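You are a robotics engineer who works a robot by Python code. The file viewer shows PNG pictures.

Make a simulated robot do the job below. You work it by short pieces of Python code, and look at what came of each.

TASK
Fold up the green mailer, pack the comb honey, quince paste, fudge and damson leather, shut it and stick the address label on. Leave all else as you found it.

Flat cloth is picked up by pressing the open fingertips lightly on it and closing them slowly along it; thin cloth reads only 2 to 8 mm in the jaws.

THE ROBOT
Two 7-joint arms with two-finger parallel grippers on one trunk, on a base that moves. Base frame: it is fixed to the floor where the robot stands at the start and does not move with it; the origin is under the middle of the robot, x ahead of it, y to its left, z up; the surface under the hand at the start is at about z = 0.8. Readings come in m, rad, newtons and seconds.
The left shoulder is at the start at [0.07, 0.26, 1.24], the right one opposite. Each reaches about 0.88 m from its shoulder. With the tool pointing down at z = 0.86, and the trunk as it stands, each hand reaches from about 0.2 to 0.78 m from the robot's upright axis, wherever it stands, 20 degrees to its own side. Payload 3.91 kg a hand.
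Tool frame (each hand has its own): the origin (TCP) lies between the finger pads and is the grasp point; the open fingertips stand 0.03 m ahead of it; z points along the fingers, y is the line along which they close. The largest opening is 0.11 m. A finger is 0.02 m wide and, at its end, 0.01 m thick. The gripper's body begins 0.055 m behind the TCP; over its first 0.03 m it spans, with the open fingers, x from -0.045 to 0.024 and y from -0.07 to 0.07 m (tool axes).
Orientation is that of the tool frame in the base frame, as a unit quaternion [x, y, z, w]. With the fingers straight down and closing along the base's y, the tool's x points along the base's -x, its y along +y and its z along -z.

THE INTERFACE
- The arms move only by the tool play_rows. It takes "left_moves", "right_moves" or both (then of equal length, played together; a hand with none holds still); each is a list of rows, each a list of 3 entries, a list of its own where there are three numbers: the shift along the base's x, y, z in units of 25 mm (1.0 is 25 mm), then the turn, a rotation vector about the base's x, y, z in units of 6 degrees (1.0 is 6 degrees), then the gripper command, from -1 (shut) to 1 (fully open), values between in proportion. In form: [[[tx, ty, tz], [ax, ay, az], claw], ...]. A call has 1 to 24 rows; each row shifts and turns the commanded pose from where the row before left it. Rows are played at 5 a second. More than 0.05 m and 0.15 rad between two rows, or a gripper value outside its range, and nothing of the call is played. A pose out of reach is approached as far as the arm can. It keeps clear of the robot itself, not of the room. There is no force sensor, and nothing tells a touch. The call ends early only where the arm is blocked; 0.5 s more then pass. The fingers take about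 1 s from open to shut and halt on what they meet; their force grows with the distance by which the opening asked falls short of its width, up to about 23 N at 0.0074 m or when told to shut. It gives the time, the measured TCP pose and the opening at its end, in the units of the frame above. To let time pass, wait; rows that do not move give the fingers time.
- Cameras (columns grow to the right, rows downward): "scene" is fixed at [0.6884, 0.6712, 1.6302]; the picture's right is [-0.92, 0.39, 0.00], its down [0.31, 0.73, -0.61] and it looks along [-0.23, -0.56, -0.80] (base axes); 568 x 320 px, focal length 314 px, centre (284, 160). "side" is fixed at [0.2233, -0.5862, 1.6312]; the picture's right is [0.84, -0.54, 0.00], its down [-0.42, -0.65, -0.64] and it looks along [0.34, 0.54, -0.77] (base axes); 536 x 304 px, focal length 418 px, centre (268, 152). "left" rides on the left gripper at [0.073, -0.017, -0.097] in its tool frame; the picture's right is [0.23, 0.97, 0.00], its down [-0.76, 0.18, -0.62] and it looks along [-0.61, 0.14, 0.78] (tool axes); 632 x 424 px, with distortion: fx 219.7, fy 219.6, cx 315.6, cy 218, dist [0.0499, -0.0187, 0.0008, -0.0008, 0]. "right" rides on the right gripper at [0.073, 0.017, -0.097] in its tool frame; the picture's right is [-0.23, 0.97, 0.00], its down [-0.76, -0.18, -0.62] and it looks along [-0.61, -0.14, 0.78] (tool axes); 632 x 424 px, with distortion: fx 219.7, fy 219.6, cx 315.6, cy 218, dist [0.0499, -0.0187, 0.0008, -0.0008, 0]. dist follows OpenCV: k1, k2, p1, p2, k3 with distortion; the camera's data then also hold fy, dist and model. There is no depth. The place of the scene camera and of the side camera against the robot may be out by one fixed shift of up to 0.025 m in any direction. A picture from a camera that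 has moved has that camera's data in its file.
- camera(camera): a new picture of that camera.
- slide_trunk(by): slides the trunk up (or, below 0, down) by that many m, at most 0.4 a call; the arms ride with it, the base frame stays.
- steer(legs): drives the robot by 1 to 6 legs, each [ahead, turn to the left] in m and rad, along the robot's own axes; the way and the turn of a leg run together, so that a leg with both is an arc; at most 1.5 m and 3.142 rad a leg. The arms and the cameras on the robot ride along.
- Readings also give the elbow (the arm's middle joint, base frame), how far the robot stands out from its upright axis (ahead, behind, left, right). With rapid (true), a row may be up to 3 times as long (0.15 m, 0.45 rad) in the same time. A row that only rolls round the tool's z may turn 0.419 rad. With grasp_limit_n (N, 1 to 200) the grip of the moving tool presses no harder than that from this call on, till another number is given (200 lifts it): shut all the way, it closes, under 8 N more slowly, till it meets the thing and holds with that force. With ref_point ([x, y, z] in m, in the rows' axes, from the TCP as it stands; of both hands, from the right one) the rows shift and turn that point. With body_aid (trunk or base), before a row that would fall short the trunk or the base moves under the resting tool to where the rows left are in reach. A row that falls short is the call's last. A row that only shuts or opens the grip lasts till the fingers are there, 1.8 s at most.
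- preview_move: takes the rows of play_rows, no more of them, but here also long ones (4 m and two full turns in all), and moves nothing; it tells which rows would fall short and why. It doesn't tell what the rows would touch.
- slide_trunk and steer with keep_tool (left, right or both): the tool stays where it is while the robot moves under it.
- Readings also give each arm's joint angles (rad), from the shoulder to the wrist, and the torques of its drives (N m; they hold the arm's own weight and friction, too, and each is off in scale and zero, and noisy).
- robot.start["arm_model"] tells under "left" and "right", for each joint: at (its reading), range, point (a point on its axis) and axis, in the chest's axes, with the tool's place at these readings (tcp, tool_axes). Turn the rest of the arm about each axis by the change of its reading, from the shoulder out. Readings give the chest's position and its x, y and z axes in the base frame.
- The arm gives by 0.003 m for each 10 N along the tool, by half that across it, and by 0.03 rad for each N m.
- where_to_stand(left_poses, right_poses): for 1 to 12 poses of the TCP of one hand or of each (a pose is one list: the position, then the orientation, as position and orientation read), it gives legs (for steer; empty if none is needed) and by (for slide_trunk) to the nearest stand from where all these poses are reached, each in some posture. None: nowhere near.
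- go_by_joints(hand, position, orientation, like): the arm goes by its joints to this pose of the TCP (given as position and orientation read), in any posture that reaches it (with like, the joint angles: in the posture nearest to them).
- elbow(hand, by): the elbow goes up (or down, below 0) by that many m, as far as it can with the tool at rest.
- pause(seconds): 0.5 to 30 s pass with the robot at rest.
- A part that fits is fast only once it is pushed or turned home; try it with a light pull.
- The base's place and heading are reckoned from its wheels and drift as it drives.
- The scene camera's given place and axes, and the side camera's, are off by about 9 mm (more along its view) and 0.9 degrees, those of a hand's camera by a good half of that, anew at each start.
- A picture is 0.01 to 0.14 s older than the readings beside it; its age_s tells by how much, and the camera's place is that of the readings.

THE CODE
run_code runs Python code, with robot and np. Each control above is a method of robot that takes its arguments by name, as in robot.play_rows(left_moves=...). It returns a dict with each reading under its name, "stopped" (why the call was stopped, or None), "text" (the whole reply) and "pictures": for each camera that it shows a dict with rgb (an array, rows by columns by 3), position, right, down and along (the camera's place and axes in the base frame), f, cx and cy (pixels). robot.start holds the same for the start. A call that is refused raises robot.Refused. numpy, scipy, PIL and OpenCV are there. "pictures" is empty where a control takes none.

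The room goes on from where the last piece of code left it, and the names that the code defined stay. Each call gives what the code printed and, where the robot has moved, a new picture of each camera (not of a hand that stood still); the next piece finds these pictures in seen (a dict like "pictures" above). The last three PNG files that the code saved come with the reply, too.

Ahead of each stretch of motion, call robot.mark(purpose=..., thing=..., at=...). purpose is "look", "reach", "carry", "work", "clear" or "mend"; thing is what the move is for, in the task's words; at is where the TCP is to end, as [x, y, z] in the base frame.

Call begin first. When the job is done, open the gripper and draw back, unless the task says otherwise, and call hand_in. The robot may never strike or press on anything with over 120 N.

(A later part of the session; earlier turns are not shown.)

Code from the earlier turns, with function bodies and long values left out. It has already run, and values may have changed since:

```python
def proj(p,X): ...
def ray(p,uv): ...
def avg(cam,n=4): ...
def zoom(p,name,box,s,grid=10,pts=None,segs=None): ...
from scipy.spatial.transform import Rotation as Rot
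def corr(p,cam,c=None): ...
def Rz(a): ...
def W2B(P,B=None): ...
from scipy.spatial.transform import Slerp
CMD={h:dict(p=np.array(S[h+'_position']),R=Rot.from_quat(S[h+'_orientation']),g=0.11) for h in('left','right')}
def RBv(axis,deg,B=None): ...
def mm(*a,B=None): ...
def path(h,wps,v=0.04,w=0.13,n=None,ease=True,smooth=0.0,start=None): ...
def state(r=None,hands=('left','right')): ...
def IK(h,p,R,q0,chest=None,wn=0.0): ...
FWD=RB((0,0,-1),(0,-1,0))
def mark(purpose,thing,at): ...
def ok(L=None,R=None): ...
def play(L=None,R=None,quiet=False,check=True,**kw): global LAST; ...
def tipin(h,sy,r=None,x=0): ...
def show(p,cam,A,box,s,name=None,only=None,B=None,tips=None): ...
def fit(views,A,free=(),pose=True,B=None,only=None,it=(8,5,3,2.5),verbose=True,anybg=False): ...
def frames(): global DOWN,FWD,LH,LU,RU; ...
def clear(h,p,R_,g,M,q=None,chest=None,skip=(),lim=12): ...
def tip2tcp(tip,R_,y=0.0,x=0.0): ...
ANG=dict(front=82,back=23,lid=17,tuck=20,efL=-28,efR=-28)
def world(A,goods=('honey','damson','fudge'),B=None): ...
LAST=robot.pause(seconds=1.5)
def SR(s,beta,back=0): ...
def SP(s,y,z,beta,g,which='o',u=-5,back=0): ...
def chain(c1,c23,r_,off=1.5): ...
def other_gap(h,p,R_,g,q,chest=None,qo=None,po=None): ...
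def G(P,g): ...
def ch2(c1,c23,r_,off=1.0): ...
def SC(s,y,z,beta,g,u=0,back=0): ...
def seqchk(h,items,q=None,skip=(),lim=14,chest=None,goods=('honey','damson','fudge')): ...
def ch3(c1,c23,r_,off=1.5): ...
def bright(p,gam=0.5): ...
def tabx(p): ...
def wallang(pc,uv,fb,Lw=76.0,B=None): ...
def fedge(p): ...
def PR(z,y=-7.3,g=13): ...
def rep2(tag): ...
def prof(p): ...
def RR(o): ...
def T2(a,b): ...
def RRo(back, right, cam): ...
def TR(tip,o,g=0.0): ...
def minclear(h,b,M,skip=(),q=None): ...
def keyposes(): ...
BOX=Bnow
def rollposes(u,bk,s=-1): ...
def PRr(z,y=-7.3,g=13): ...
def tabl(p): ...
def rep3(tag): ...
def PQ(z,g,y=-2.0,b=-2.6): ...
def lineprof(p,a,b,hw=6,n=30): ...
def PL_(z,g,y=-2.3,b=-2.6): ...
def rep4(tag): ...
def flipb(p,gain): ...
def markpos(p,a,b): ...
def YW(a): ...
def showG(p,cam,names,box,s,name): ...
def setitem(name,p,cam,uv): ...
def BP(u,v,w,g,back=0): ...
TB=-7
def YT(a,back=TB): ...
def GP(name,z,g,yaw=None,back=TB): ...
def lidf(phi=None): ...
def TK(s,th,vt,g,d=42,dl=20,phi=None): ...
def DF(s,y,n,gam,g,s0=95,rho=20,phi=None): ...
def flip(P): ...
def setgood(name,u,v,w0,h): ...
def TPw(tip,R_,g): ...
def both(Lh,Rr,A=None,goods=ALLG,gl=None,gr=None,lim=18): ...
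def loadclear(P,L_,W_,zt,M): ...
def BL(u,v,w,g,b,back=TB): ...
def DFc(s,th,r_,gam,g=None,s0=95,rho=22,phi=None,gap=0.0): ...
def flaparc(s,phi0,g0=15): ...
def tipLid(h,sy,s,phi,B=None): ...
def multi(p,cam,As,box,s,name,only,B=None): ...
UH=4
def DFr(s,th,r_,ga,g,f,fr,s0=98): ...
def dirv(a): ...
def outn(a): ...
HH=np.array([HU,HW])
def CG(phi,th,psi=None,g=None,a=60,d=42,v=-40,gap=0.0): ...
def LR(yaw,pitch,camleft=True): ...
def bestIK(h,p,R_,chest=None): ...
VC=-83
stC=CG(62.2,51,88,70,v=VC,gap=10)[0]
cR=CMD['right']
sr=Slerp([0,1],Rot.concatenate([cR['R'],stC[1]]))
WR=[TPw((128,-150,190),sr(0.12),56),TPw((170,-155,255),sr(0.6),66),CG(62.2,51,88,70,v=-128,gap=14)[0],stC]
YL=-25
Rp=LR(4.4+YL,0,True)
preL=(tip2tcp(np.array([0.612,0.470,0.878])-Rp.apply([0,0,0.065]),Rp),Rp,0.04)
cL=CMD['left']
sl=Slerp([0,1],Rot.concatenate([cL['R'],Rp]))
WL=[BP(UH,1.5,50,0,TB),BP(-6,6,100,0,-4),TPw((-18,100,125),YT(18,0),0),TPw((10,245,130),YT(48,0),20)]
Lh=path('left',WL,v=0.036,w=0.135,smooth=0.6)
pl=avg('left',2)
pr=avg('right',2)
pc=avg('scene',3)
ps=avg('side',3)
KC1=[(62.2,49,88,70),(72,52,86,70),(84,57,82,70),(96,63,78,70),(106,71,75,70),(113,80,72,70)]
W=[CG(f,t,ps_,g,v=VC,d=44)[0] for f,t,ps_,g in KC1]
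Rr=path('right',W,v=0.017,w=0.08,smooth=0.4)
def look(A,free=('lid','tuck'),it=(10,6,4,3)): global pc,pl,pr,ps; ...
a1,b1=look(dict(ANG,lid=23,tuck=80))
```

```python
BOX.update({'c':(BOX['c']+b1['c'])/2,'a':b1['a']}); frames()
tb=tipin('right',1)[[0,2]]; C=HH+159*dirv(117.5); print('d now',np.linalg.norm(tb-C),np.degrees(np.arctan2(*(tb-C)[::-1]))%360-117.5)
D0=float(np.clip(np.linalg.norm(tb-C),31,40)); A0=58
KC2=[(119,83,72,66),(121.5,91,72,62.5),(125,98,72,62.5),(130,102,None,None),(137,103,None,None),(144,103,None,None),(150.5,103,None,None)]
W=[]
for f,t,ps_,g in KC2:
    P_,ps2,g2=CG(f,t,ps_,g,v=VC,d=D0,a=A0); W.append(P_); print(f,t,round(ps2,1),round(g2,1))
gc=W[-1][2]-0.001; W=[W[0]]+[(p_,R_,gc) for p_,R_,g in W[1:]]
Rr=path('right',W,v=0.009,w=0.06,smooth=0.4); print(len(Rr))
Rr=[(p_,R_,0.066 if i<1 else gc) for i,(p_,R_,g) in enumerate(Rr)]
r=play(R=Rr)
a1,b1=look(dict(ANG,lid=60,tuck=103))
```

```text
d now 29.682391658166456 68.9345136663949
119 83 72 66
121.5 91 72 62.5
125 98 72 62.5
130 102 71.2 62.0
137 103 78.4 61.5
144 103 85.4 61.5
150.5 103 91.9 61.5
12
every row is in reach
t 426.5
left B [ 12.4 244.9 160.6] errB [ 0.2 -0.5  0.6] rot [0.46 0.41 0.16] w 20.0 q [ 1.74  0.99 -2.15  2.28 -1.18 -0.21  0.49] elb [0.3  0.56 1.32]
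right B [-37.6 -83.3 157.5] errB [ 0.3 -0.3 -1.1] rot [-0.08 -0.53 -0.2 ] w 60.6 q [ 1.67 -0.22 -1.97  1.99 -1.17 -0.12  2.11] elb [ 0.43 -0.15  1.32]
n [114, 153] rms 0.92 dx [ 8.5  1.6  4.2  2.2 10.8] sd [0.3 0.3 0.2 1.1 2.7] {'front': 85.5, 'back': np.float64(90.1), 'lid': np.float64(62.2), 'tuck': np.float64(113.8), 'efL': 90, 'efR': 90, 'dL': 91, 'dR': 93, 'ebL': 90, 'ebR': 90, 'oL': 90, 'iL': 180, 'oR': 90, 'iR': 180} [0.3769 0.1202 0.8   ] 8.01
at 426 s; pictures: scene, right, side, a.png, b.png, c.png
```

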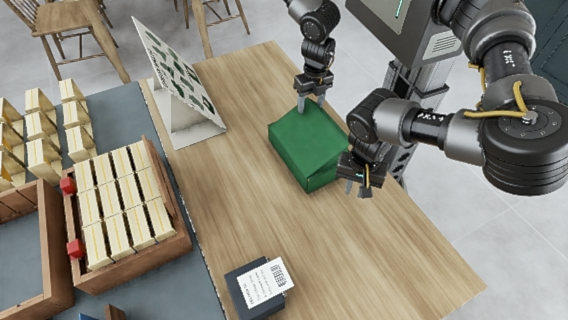

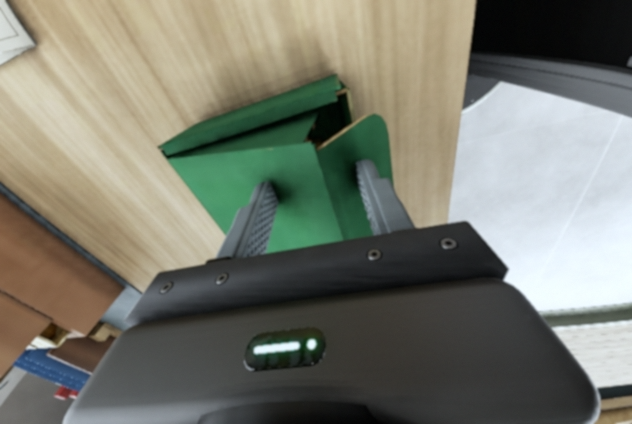

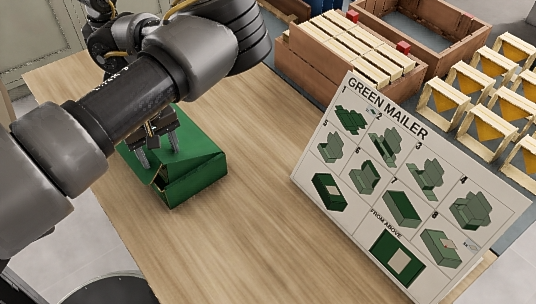

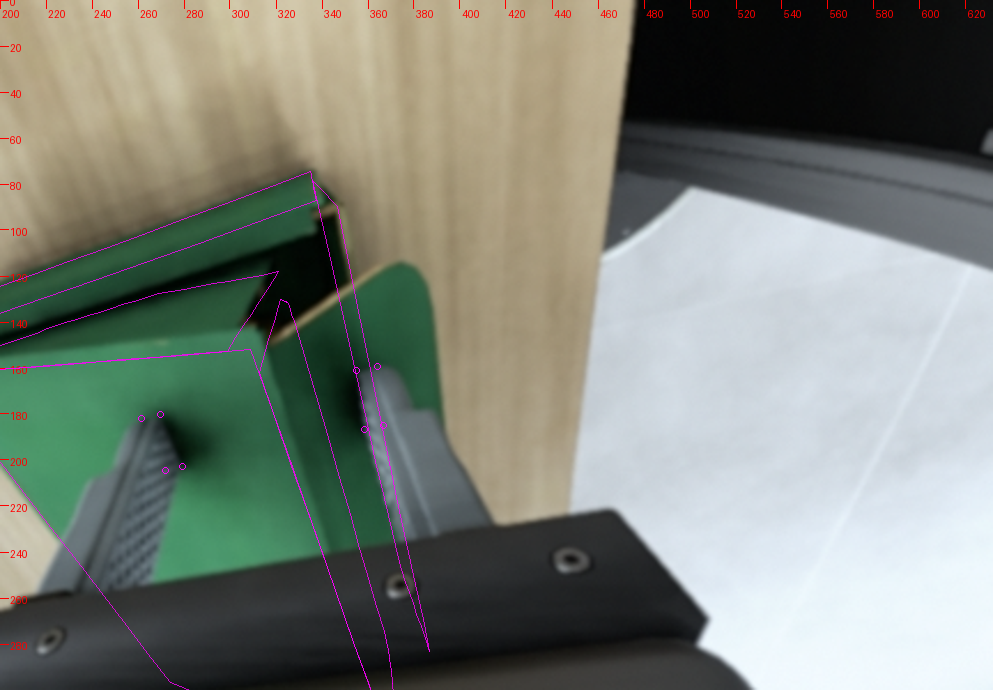

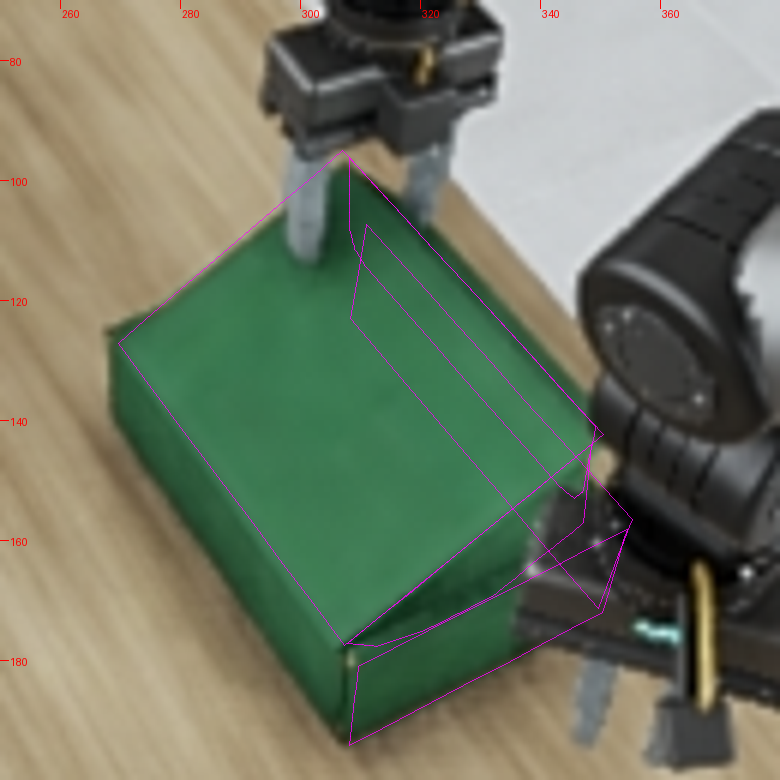

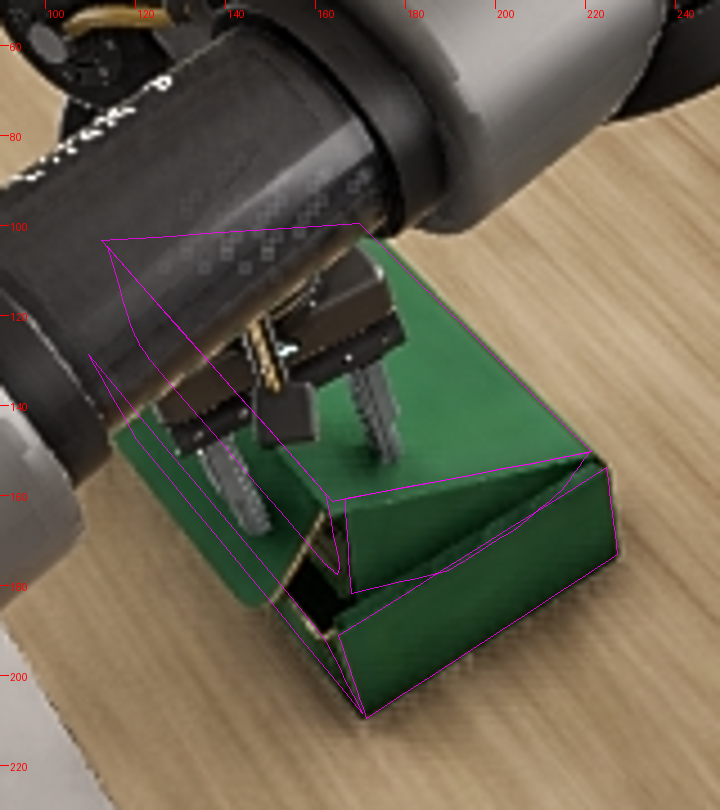

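```python
pr=avg('right',4); pc=avg('scene',6); ps=avg('side',6)
a1,b1=fit([('side',ps),('scene',pc),('right',pr)],dict(ANG,lid=60,tuck=78),free=['lid','tuck'],only=['oR','oL','back','front','lid','tuck'],it=(10,6,4,3),B=b1)
show(pr,'right',a1,(120,40,460,300),3,'a.png',only=['lid','tuck','dR','front','oR','back'],tips='right',B=b1)
show(pc,'scene',a1,(250,70,380,200),6,'b.png',B=b1,only=['lid','tuck','dL','front','oL','back'])
bold=dict(BOX); BOX.update(b1); frames()
phi1=a1['back']+a1['lid']; C=HH+159*dirv(phi1)
for sy in(1,-1):
    t=tipin('right',sy); print(t.round(1),np.linalg.norm(t[[0,2]]-C).round(1),(np.degrees(np.arctan2(*(t[[0,2]]-C)[::-1]))%360-phi1).round(1))
for tilt in(0,8,15):
  for vc in(-35,-10):
    R_=RBv((0,1,0),tilt)*FWD; P_=(tip2tcp(mm(82.5+10+2,vc,62),R_),R_,0.11); q,e,m,el=IK('left',P_[0],P_[1],[1.4,0.3,-2.1,1.8,-1.1,-0.3,0.2])
    print(tilt,vc,q.round(2),round(e*1000),round(m,2),'gap',other_gap('left',*P_,q),clear('left',*P_,world(a1,()),q,lim=25))
```

```text
n [137, 129, 50] rms 0.48 dx [ 0.9 -0.9 -0.6  6.1 -4.1] sd [0.2 0.1 0.1 0.2 0.3] {'front': 85.5, 'back': np.float64(90.1), 'lid': np.float64(66.1), 'tuck': np.float64(73.9), 'efL': 90, 'efR': 90, 'dL': 91, 'dR': 93, 'ebL': 90, 'ebR': 90, 'oL': 90, 'iL': 180, 'oR': 90, 'iR': 180} [0.3779 0.1195 0.8   ] 7.41
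[-81.1 -79.  126.2] 23.4 68.6
[-20.7 -83.  128.8] 46.0 186.2
0 -35 [ 1.56  0.16 -2.11  1.69 -1.03 -0.07  0.07] 0 0.43 gap 24 [(4, 'f-', 'back'), (4, 'f+', 'back'), (4, 'f+', 'lid'), (4, 'f-', 'lid'), (11, 'f+', 'dR'), (18, 'f+', 'iR'), (20, 'f+', 'ebR'), (23, 'f+', 'oR')]
0 -10 [ 1.56  0.23 -2.11  1.74 -1.03 -0.1   0.05] 0 0.43 gap 34 [(4, 'f-', 'back'), (4, 'f+', 'back'), (4, 'f+', 'lid'), (4, 'f-', 'lid')]
8 -35 [ 1.55  0.16 -2.11  1.57 -1.03  0.12 -0.03] 0 0.44 gap 48 [(4, 'f+', 'back'), (4, 'f-', 'back'), (6, 'f+', 'lid'), (6, 'f-', 'lid'), (13, 'f+', 'dR'), (20, 'f+', 'iR'), (21, 'f+', 'ebR'), (24, 'f+', 'oR')]
8 -10 [ 1.56  0.22 -2.12  1.62 -1.03  0.1  -0.05] 0 0.44 gap 55 [(4, 'f+', 'back'), (4, 'f-', 'back'), (6, 'f+', 'lid'), (6, 'f-', 'lid')]
15 -35 [ 1.54  0.13 -2.13  1.44 -1.04  0.3  -0.12] 0 0.43 gap 70 [(4, 'f+', 'back'), (4, 'f-', 'back'), (8, 'f+', 'lid'), (8, 'f-', 'lid'), (15, 'f+', 'dR'), (21, 'f+', 'iR'), (22, 'f+', 'ebR'), (25, 'f+', 'oR')]
15 -10 [ 1.55  0.19 -2.13  1.49 -1.04  0.28 -0.13] 0 0.42 gap 76 [(4, 'f+', 'back'), (4, 'f-', 'back'), (8, 'f+', 'lid'), (8, 'f-', 'lid')]
at 426 s; pictures: a.png, b.png
```

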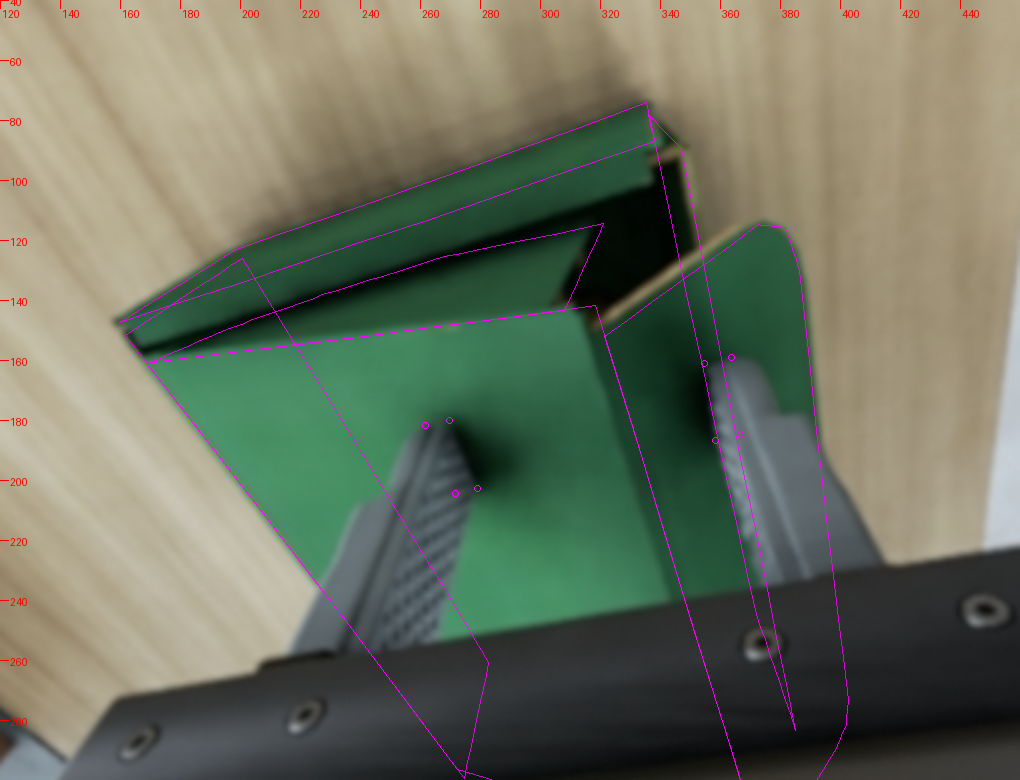

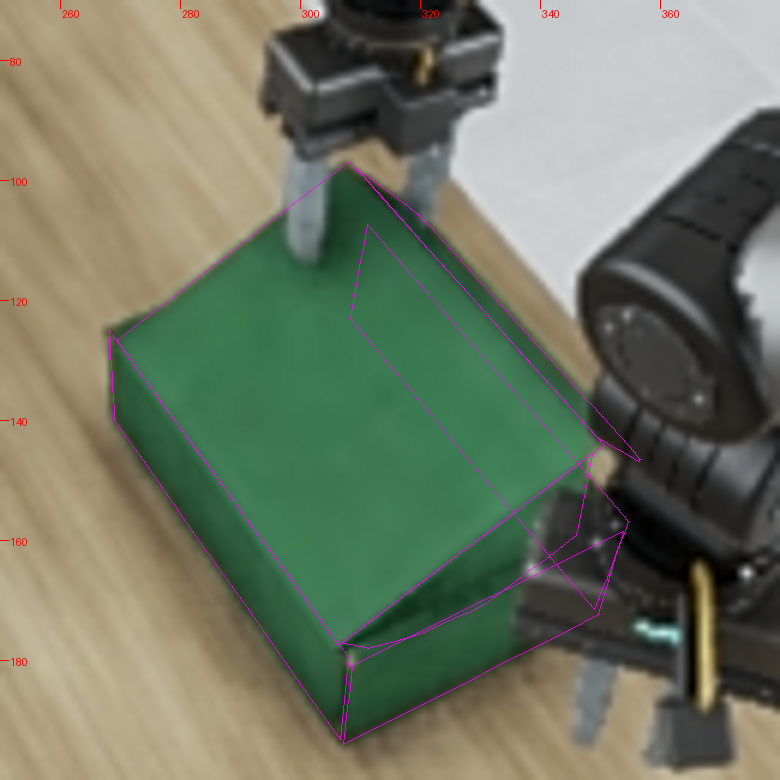

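```python
ANG.update(lid=66,tuck=74)
VC=-83
Rs=RBv((0,1,0),11)*FWD
def BS(u,v,w,g=110): return (tip2tcp(mm(u+10*np.cos(np.radians(11)),v,w),Rs),Rs,g/1000)
stop=BS(84.5,-36,60)
WL=[TPw((85,150,125),RBv((0,0,1),25)*RBv((0,1,0),4)*FWD,70),BS(97,20,108),BS(93,-36,88),stop]
Lh=path('left',WL,v=0.036,w=0.12,smooth=0.6)
KR=[(153,64,30,52),(150,57,40,58),(147,54,48,62)]
WR=[CG(f,t,v=VC,d=d,a=a)[0] for f,t,d,a in KR]
Rr=path('right',WR,v=0.009,w=0.05,smooth=0.4); print(len(Lh),len(Rr))
both(Lh,Rr,goods=(),lim=16)
KF=[(147,62,48,64),(147,72,48,67),(147,82,48,70),(147,92,48,73),(147.5,100,48,76),(150,103,48,78),(155,103,48,78),(160,102,48,78)]
ql,_,_,_=IK('left',stop[0],stop[1],[1.55,0.16,-2.11,1.57,-1.03,0.12,0]); q=LAST['right_joint angles']
for f,t,d,a in KR+KF:
    P_,ps2,g2=CG(f,t,v=VC,d=d,a=a); q,e,m,el=IK('right',P_[0],P_[1],q)
    tipT=HH+159*dirv(f)+70*dirv(f+t)
    print(f,t,round(ps2,1),round(g2,1),'tuck tip',tipT.round(),q.round(2),round(e*1000,1),round(m,2),'gap',other_gap('right',*P_,q,None,ql,stop),clear('right',*P_,world(dict(ANG,lid=f-90.1,tuck=t),()),q,lim=14))
print(ok(R=path('right',[CG(f,t,v=VC,d=d,a=a)[0] for f,t,d,a in KR+KF],n=20)))
```

```text
11 6
0 0.26 0.19 0 gap 184 L [] R [(3, 'f+', 'tuck'), (5, 'f-', 'lid')]
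1 0.34 0.2 0 gap 167 L [] R [(5, 'f-', 'lid'), (6, 'f+', 'tuck')]
2 0.38 0.22 0 gap 151 L [] R [(6, 'f-', 'lid'), (9, 'f+', 'tuck')]
3 0.39 0.23 0 gap 135 L [] R [(9, 'f-', 'lid'), (16, 'f+', 'tuck')]
4 0.41 0.24 0 gap 113 L [] R [(14, 'f-', 'lid')]
5 0.42 0.24 0 gap 85 L [] R [(16, 'f-', 'lid')]
6 0.42 0.24 0 gap 61 L [] R [(16, 'f-', 'lid')]
7 0.42 0.24 0 gap 41 L [] R [(16, 'f-', 'lid')]
8 0.43 0.24 0 gap 26 L [] R [(16, 'f-', 'lid')]
9 0.43 0.24 0 gap 24 L [(8, 'f+', 'back'), (8, 'f-', 'back'), (9, 'f-', 'lid'), (9, 'f+', 'lid')] R [(16, 'f-', 'lid')]
10 0.43 0.24 0 gap 31 L [(4, 'f+', 'back'), (4, 'f-', 'back'), (7, 'f-', 'lid'), (7, 'f+', 'lid')] R [(16, 'f-', 'lid')]
153 64 85.7 72.1 tuck tip [-117.  109.] [ 1.69 -0.18 -1.99  1.92 -1.1   0.03  1.94] 0.1 0.22 gap 39 [(1, 'f+', 'tuck'), (1, 'f-', 'lid')]
150 57 82.9 88.0 tuck tip [-119.  126.] [ 1.69 -0.17 -1.98  1.9  -1.08  0.1   1.91] 0.1 0.23 gap 34 [(0, 'f+', 'tuck'), (1, 'f-', 'lid')]
147 54 80.3 99.6 tuck tip [-118.  140.] [ 1.7  -0.16 -1.98  1.87 -1.07  0.16  1.88] 0.0 0.24 gap 31 [(0, 'f+', 'tuck'), (1, 'f-', 'lid')]
147 62 83.2 97.9 tuck tip [-114.  131.] [ 1.7  -0.17 -1.98  1.89 -1.08  0.1   1.9 ] 0.1 0.23 gap 34 [(1, 'f+', 'tuck'), (1, 'f-', 'lid')]
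147 72 86.3 95.5 tuck tip [-107.  121.] [ 1.69 -0.18 -1.99  1.91 -1.09  0.03  1.93] 0.1 0.22 gap 37 [(1, 'f+', 'tuck'), (1, 'f-', 'lid')]
147 82 89.0 92.2 tuck tip [-98. 112.] [ 1.69 -0.19 -1.99  1.93 -1.11 -0.02  1.95] 0.1 0.21 gap 39 [(1, 'f-', 'lid'), (1, 'f+', 'tuck')]
147 92 91.2 88.1 tuck tip [-88. 105.] [ 1.68 -0.2  -2.    1.93 -1.12 -0.07  1.97] 0.1 0.2 gap 40 [(1, 'f-', 'lid'), (1, 'f+', 'tuck')]
147.5 100 92.8 84.8 tuck tip [-80.  99.] [ 1.67 -0.2  -2.01  1.93 -1.13 -0.11  1.97] 0.1 0.2 gap 40 [(1, 'f-', 'lid'), (1, 'f+', 'tuck')]
150 103 95.3 84.1 tuck tip [-77.  91.] [ 1.66 -0.22 -2.02  1.95 -1.15 -0.17  2.  ] 0.1 0.18 gap 43 [(1, 'f-', 'lid'), (1, 'f+', 'tuck')]
155 103 100.3 84.1 tuck tip [-78.  77.] [ 1.63 -0.26 -2.04  1.99 -1.19 -0.29  2.09] 0.1 0.15 gap 53 [(1, 'f-', 'lid'), (1, 'f+', 'tuck')]
160 102 105.1 84.9 tuck tip [-78.  64.] [ 1.6  -0.3  -2.07  2.02 -1.24 -0.41  2.18] 0.2 0.1 gap 60 [(1, 'f-', 'lid'), (1, 'f+', 'tuck'), (7, 'f+', 'front')]
every row is in reach
True
at 426 s; pictures: scene, side
```

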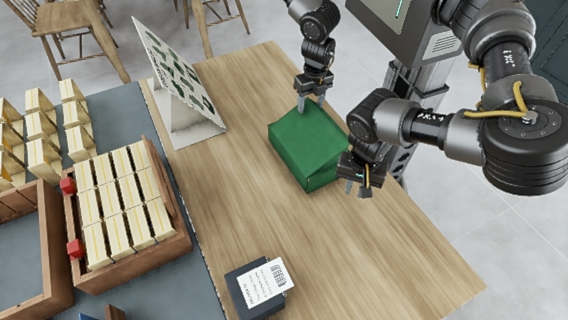

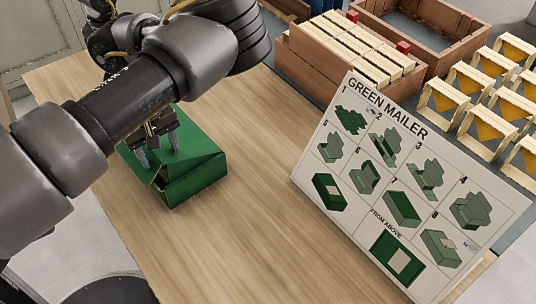

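```python
Rs=RBv((0,1,0),17)*FWD
def BS(u,v,w,g=110): return (tip2tcp(mm(u+10*np.cos(np.radians(17)),v,w),Rs),Rs,g/1000)
stop=BS(83.8,-36,59)
WL=[TPw((85,150,125),RBv((0,0,1),25)*RBv((0,1,0),6)*FWD,70),BS(97,20,108),BS(93,-36,88),stop]
Lh=path('left',WL,v=0.036,w=0.12,smooth=0.6)
KR=[(153.5,60,28,50),(150.5,52,38,56),(147,52,48,62)]
Rr=path('right',[CG(f,t,v=VC,d=d,a=a)[0] for f,t,d,a in KR],n=7,smooth=0.3)
Rr=[(p_,R_,Rr[min(i+1,6)][2]) for i,(p_,R_,g) in enumerate(Rr)]
mark('mend','green mailer: tuck flap',Rr[-1][0])
r=play(L=Lh,R=[(CMD['right']['p'],CMD['right']['R'],CMD['right']['g'])]*3+Rr)
pr=avg('right',3); pc=avg('scene',4); ps=avg('side',4); pl=avg('left',3)
a1,b1=fit([('side',ps),('scene',pc),('right',pr)],dict(ANG,lid=57,tuck=52),free=['lid','tuck'],only=['oR','oL','back','front','lid','tuck'],it=(10,6,4,3))
show(pr,'right',a1,(120,40,520,300),2.5,'a.png',only=['lid','tuck','dR','front','oR','back'],tips='right',B=b1)
show(pl,'left',a1,(60,60,560,300),2,'b.png',only=['lid','back'],tips='left',B=b1)
```

```text
every row is in reach
t 429.7
left B [101.4 -38.3  88. ] errB [-0.7 -2.3  0.3] rot [0.78 0.01 0.12] w 109.8 q [ 1.5   0.12 -2.08  1.37 -1.11  0.32 -0.18] elb [0.45 0.28 1.26]
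right B [-41.2 -81.9 171.4] errB [2.2 1.1 0.1] rot [-0.21 -0.57 -0.4 ] w 100.9 q [ 1.65 -0.15 -1.94  1.84 -1.14  0.14  1.86] elb [ 0.44 -0.17  1.33]
n [100, 90, 41] rms 0.79 dx [-0.   1.1  0.3  0.2  4.3] sd [0.2 0.1 0.1 0.2 1.1] {'front': 85.5, 'back': np.float64(90.1), 'lid': np.float64(57.2), 'tuck': np.float64(56.3), 'efL': 90, 'efR': 90, 'dL': 91, 'dR': 93, 'ebL': 90, 'ebR': 90, 'oL': 90, 'iL': 180, 'oR': 90, 'iR': 180} [0.3777 0.1205 0.8   ] 7.67
at 430 s; pictures: scene, right, left, side, a.png, b.png
```

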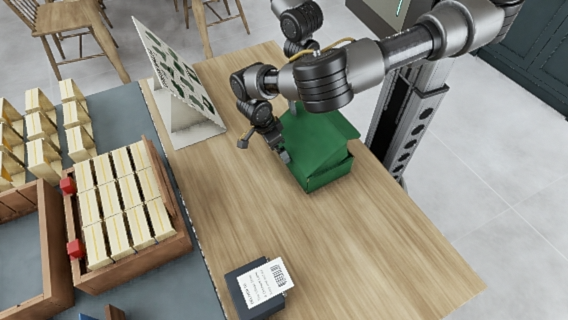

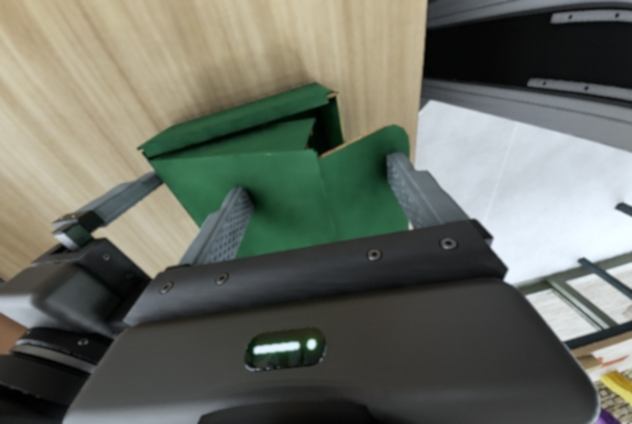

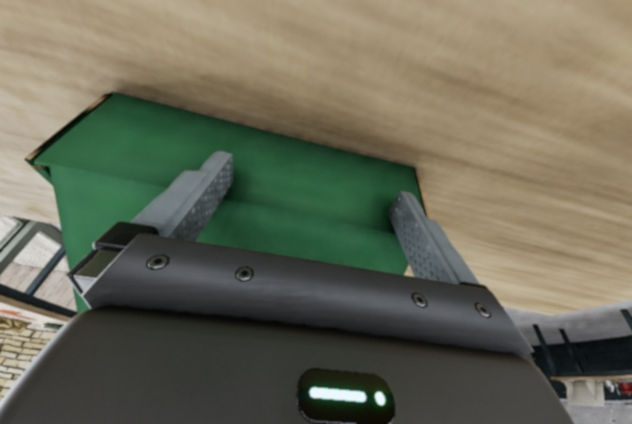

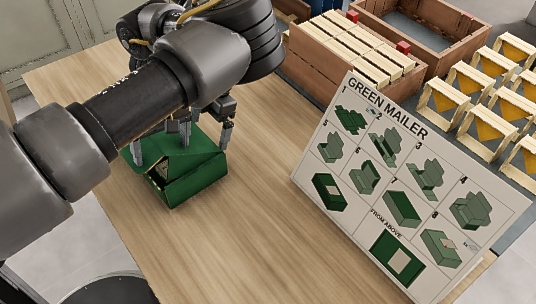

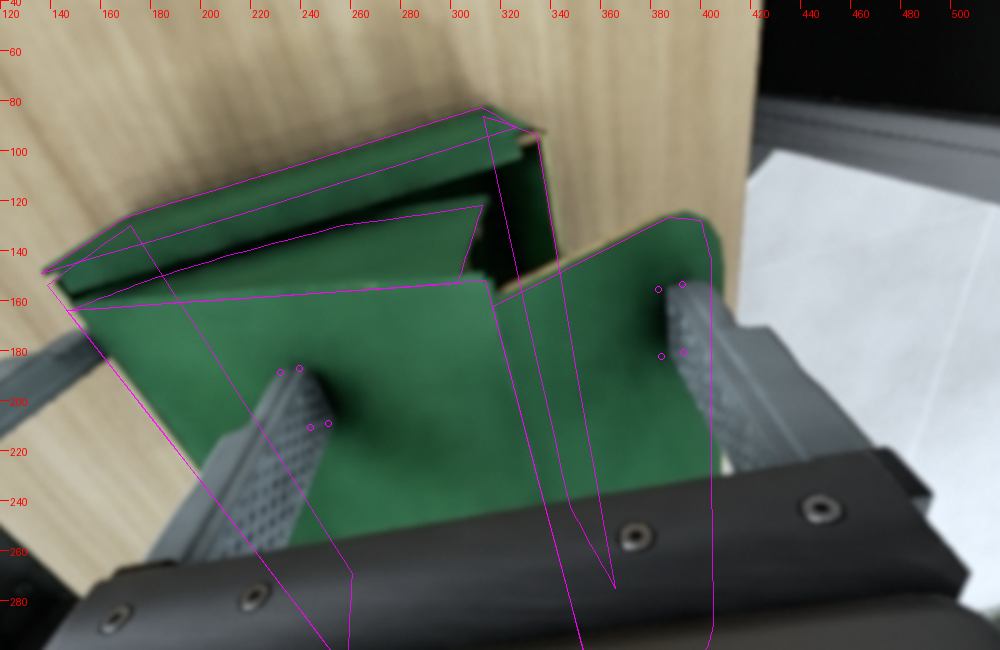

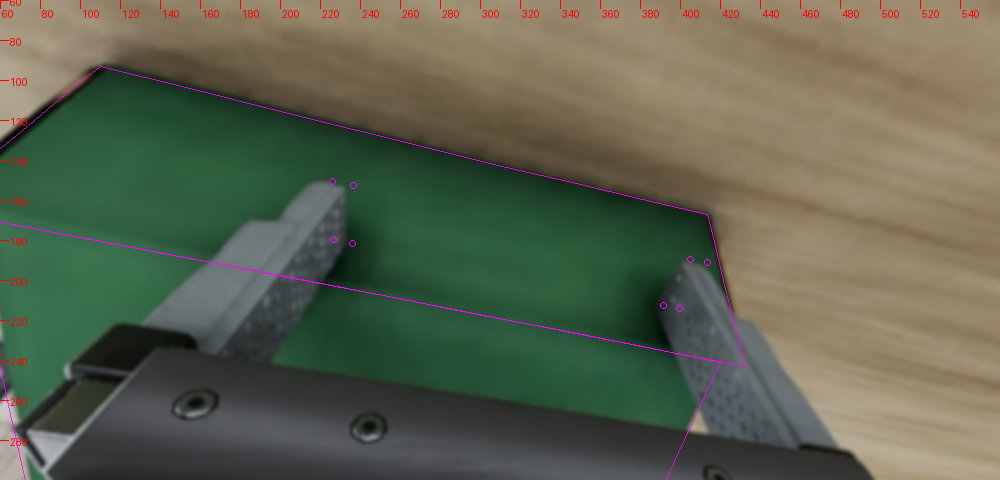

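```python
BOX.update({'c':(BOX['c']+b1['c'])/2,'a':(BOX['a']+b1['a'])/2}); frames()
from scipy.optimize import brentq
def CGg(f,t,g,d=48,v=VC):
    a=brentq(lambda a:CG(f,t,v=v,d=d,a=a)[2]-g,35,125); P_,ps2,_=CG(f,t,v=v,d=d,a=a); return P_,ps2,a
K=[(147,59,97.6),(147,66,97.6),(147,74,94.2),(147,82,90.8),(147,90,87.4),(147.3,97,84),(148,102,84),(150,104,84)]
Rr=[]
for f,t,g in K:
    P_,ps2,a=CGg(f,t,g); Rr.append(P_); print(f,t,g,round(ps2,1),round(a,1))
mark('work','green mailer: tuck flap',CGg(160,102,84)[0][0])
r=play(R=Rr)
pr=avg('right',3); pc=avg('scene',4); ps=avg('side',4)
a1,b1=fit([('side',ps),('scene',pc),('right',pr)],dict(ANG,lid=60,tuck=100),free=['lid','tuck'],only=['oR','oL','back','front','lid','tuck'],it=(8,6,4,3))
show(pr,'right',a1,(220,50,460,260),4,'a.png',only=['lid','tuck','dR','front','oR','back'],tips='right',B=b1)
zoom(bright(pr,0.7),'b.png',(220,50,460,260),4)
show(ps,'side',a1,(90,100,250,230),6,'c.png',B=b1,only=['lid','tuck','dR','front','oR'])
```

```text
147 59 97.6 82.4 62.2
147 66 97.6 84.3 65.8
147 74 94.2 87.1 66.8
147 82 90.8 89.5 68.4
147 90 87.4 91.5 70.5
147.3 97 84 93.3 72.4
148 102 84 93.5 76.9
150 104 84 95.2 78.8
every row is in reach
t 431.8
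left B [101.2 -36.9  88.7] errB [-0.8 -0.1  1. ] rot [ 0.75 -0.45  0.12] w 109.8 q [ 1.5   0.12 -2.08  1.37 -1.11  0.31 -0.17] elb [0.45 0.28 1.26]
right B [-34.5 -82.9 149.3] errB [-2.2  0.1  3.2] rot [-0.32  0.36 -0.09] w 85.7 q [ 1.64 -0.22 -2.    1.94 -1.17 -0.17  1.99] elb [ 0.43 -0.15  1.32]
n [115, 129, 41] rms 0.64 dx [-0.  -0.2  0.1 11.2 -0.1] sd [0.2 0.1 0.1 0.5 2.4] {'front': 85.5, 'back': np.float64(90.1), 'lid': np.float64(71.2), 'tuck': np.float64(99.9), 'efL': 90, 'efR': 90, 'dL': 91, 'dR': 93, 'ebL': 90, 'ebR': 90, 'oL': 90, 'iL': 180, 'oR': 90, 'iR': 180} [0.3778 0.1198 0.8   ] 7.61
at 432 s; pictures: scene, right, side, a.png, b.png, c.png
```

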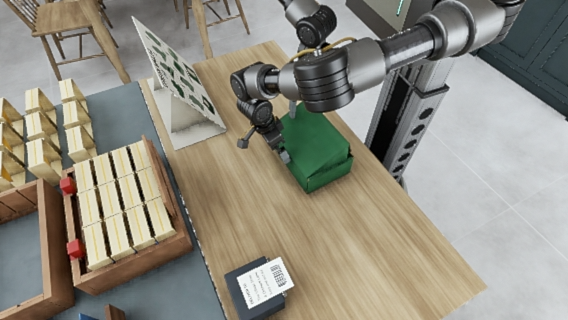

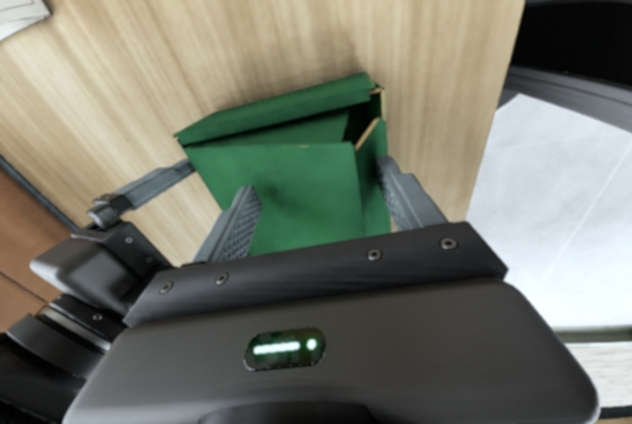

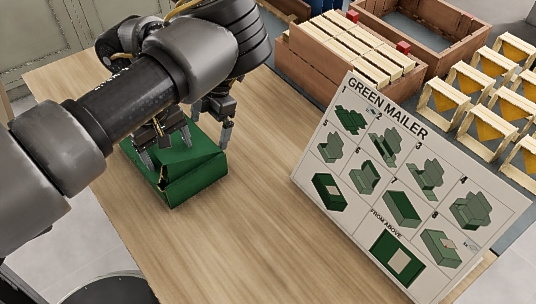

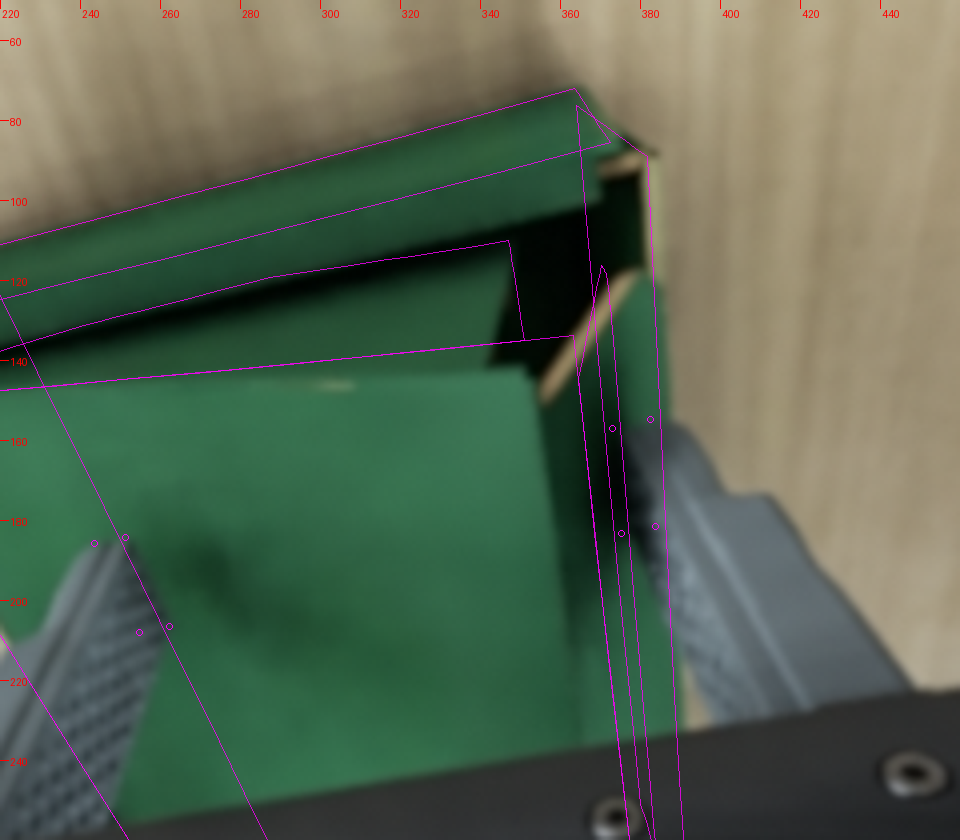

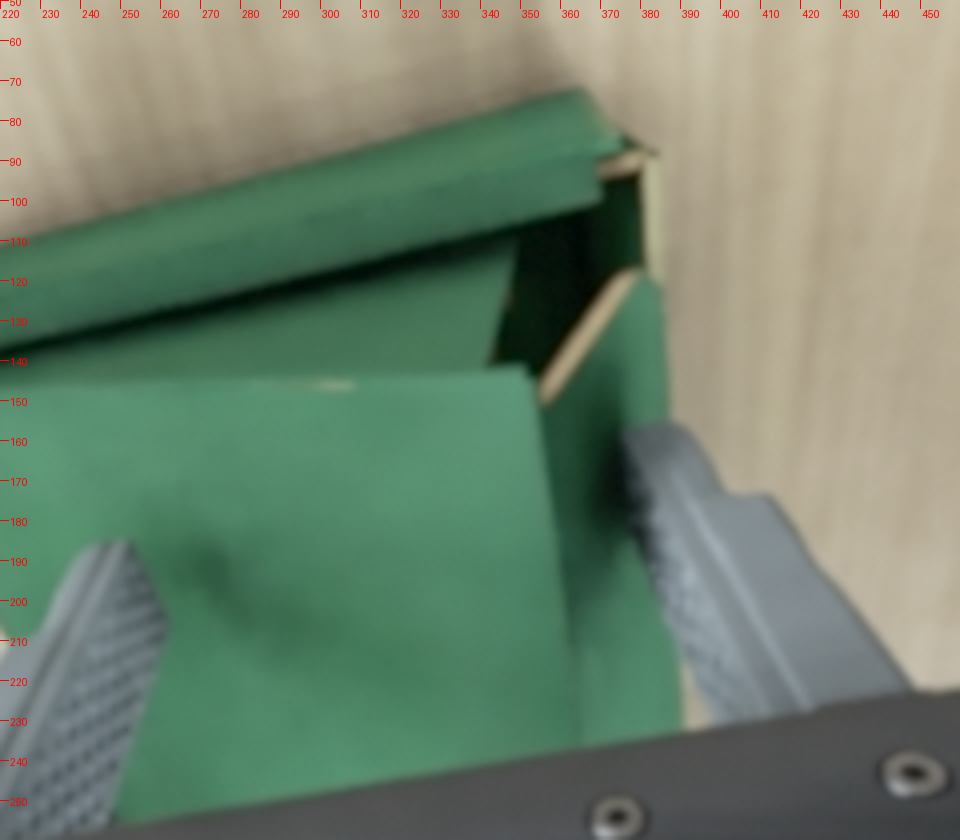

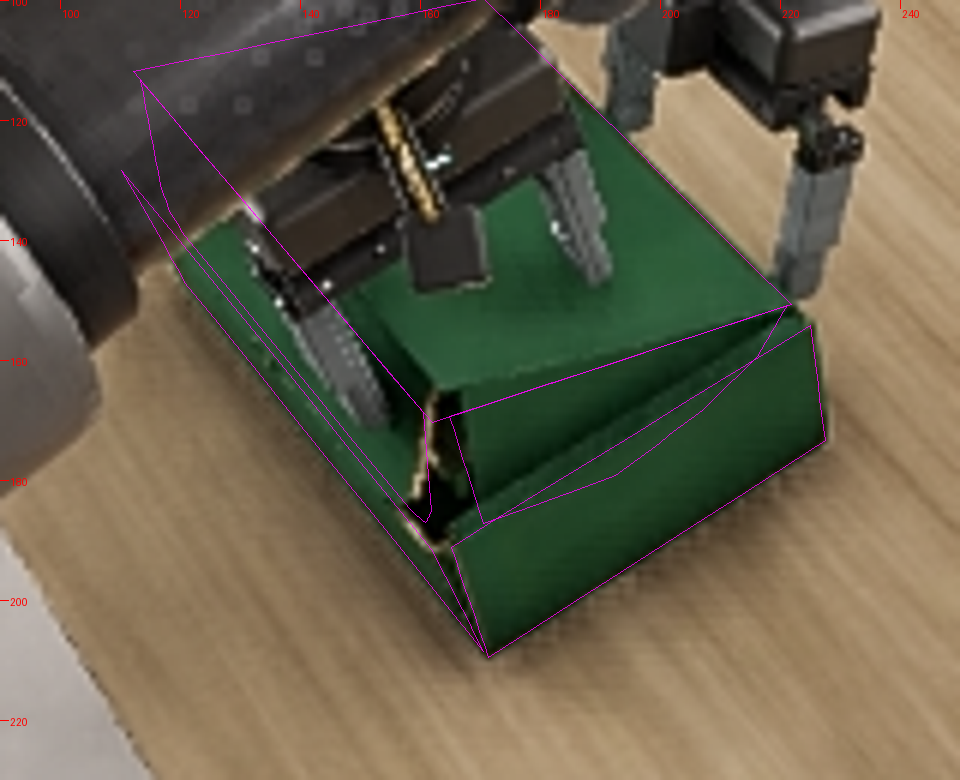

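```python
pcr=corr(pr,'right'); pcs=corr(ps,'side')
def pv(pcx,uv,v):
    o=W2B(pcx['position'])*1000; d=ray(pcx,uv)@Rz(BOX['a']); return (o+d*(v-o[1])/d[1]).round(1)
print(W2B(pcr['position'])*1000)
def lidpt(f,t,d,v): X=HH+159*dirv(f)+d*dirv(f+t); return mm(X[0],v,X[1])
for f in(152,154,156,158): print(f,proj(pcr,lidpt(f,0,0,-114)).round(1),proj(pcs,lidpt(f,0,0,-114)).round(1))
for f in(154,156):
  for t in(88,92,96,100): print(f,t,(HH+159*dirv(f)+70*dirv(f+t)).round(1),proj(pcr,lidpt(f,t,55,-107)).round(1),proj(pcr,lidpt(f,t,70,-88)).round(1),proj(pcr,lidpt(f,t,70,20)).round(1),proj(pcs,lidpt(f,t,70,-88)).round(1))
for a in(84,86,88): X=np.array([-81,1.6])+76*dirv(180-a); print(a,X.round(1),proj(pcr,mm(X[0],-123,X[1])).round(1),proj(pcr,mm(X[0],-100,X[1])).round(1))
print(tipin('right',1),tipin('right',-1))
ps=avg('side',12); zoom(bright(ps,0.7),'c.png',(110,125,180,205),13)
```

```text
[ -64.18916636 -157.35499784  255.86703092]
152 [345.9 154.8] [164.  161.3]
154 [350.8 149.7] [163.4 163.4]
156 [355. 145.] [162.9 165.5]
158 [358.7 140.5] [162.5 167.5]
154 88 [-94.8  86.5] [389.3 122.9] [397.  141.7] [398.8 242.8] [149.8 181.2]
154 92 [-90.4  84.4] [383.4 123.4] [390.3 141.9] [393.9 241.8] [151.8 180.7]
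154 96 [-85.8  82.5] [377.6 124. ] [383.7 142.3] [389.1 241.1] [153.7 180.1]
154 100 [-81.2  81. ] [371.8 124.7] [377.2 142.9] [384.3 240.5] [155.7 179.4]
156 88 [-94.9  80.4] [388.8 120.1] [395.6 138.7] [397.7 238.7] [150.3 182.9]
156 92 [-90.5  78.4] [383.  120.7] [389.1 139.1] [393.  237.9] [152.3 182.3]
156 96 [-85.9  76.7] [377.3 121.4] [382.7 139.6] [388.2 237.2] [154.3 181.7]
156 100 [-81.2  75.4] [371.7 122.2] [376.3 140.3] [383.5 236.9] [156.2 180.9]
84 [-88.9  77.2] [384.9  88.6] [386.2 123.2]
86 [-86.3  77.4] [380.9  89.7] [382.6 124.1]
88 [-83.7  77.6] [377.   90.8] [379. 125.]
[-74.63951847 -83.01154152 115.78317838] [ 10.75324394 -83.1067146  123.03280391]
at 432 s; pictures: c.png
```

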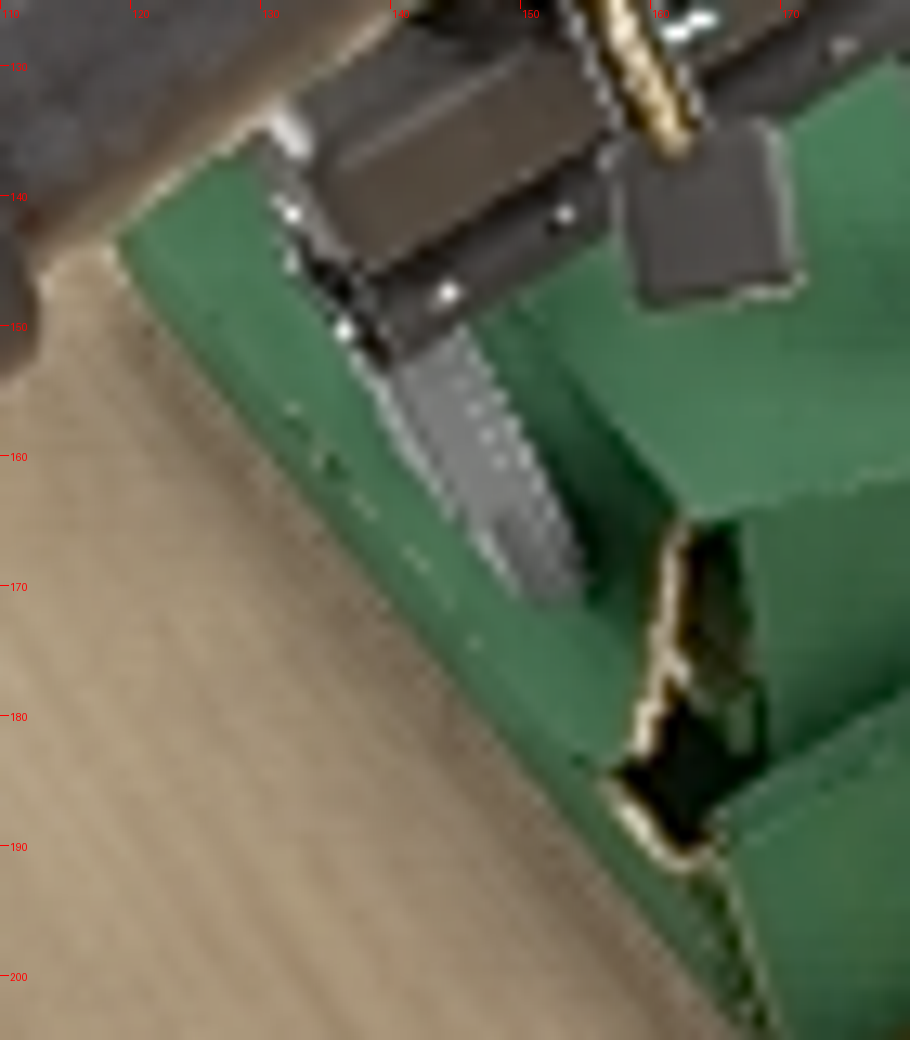

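```python
print(BOX)
print(state())
```

```text
{'c': array([0.37780039, 0.11999938, 0.8       ]), 'a': np.float64(0.13166098960401174)}
left B [101.2 -36.9  88.7] errB [-0.8 -0.1  1. ] rot [ 0.75 -0.45  0.12] w 109.8 q [ 1.5   0.12 -2.08  1.37 -1.11  0.31 -0.17] elb [0.45 0.28 1.26]
right B [-34.5 -82.9 149.3] errB [-2.2  0.1  3.2] rot [-0.32  0.36 -0.09] w 85.7 q [ 1.64 -0.22 -2.    1.94 -1.17 -0.17  1.99] elb [ 0.43 -0.15  1.32]
None
at 432 s; pictures: none, as the robot has not moved
```

```python
pr=avg('right',2); pc=avg('scene',3); ps=avg('side',3); pl=avg('left',2)
zoom(pr,'a.png',(150,0,632,330),2.3,grid=20)
zoom(pc,'b.png',(250,70,390,200),6,grid=20)
zoom(ps,'c.png',(90,50,260,240),4.5,grid=20)
print(tipin('right',1),tipin('right',-1))
```

```text
[-74.63951847 -83.01154152 115.78317838] [ 10.75324394 -83.1067146  123.03280391]
at 432 s; pictures: a.png, b.png, c.png
```

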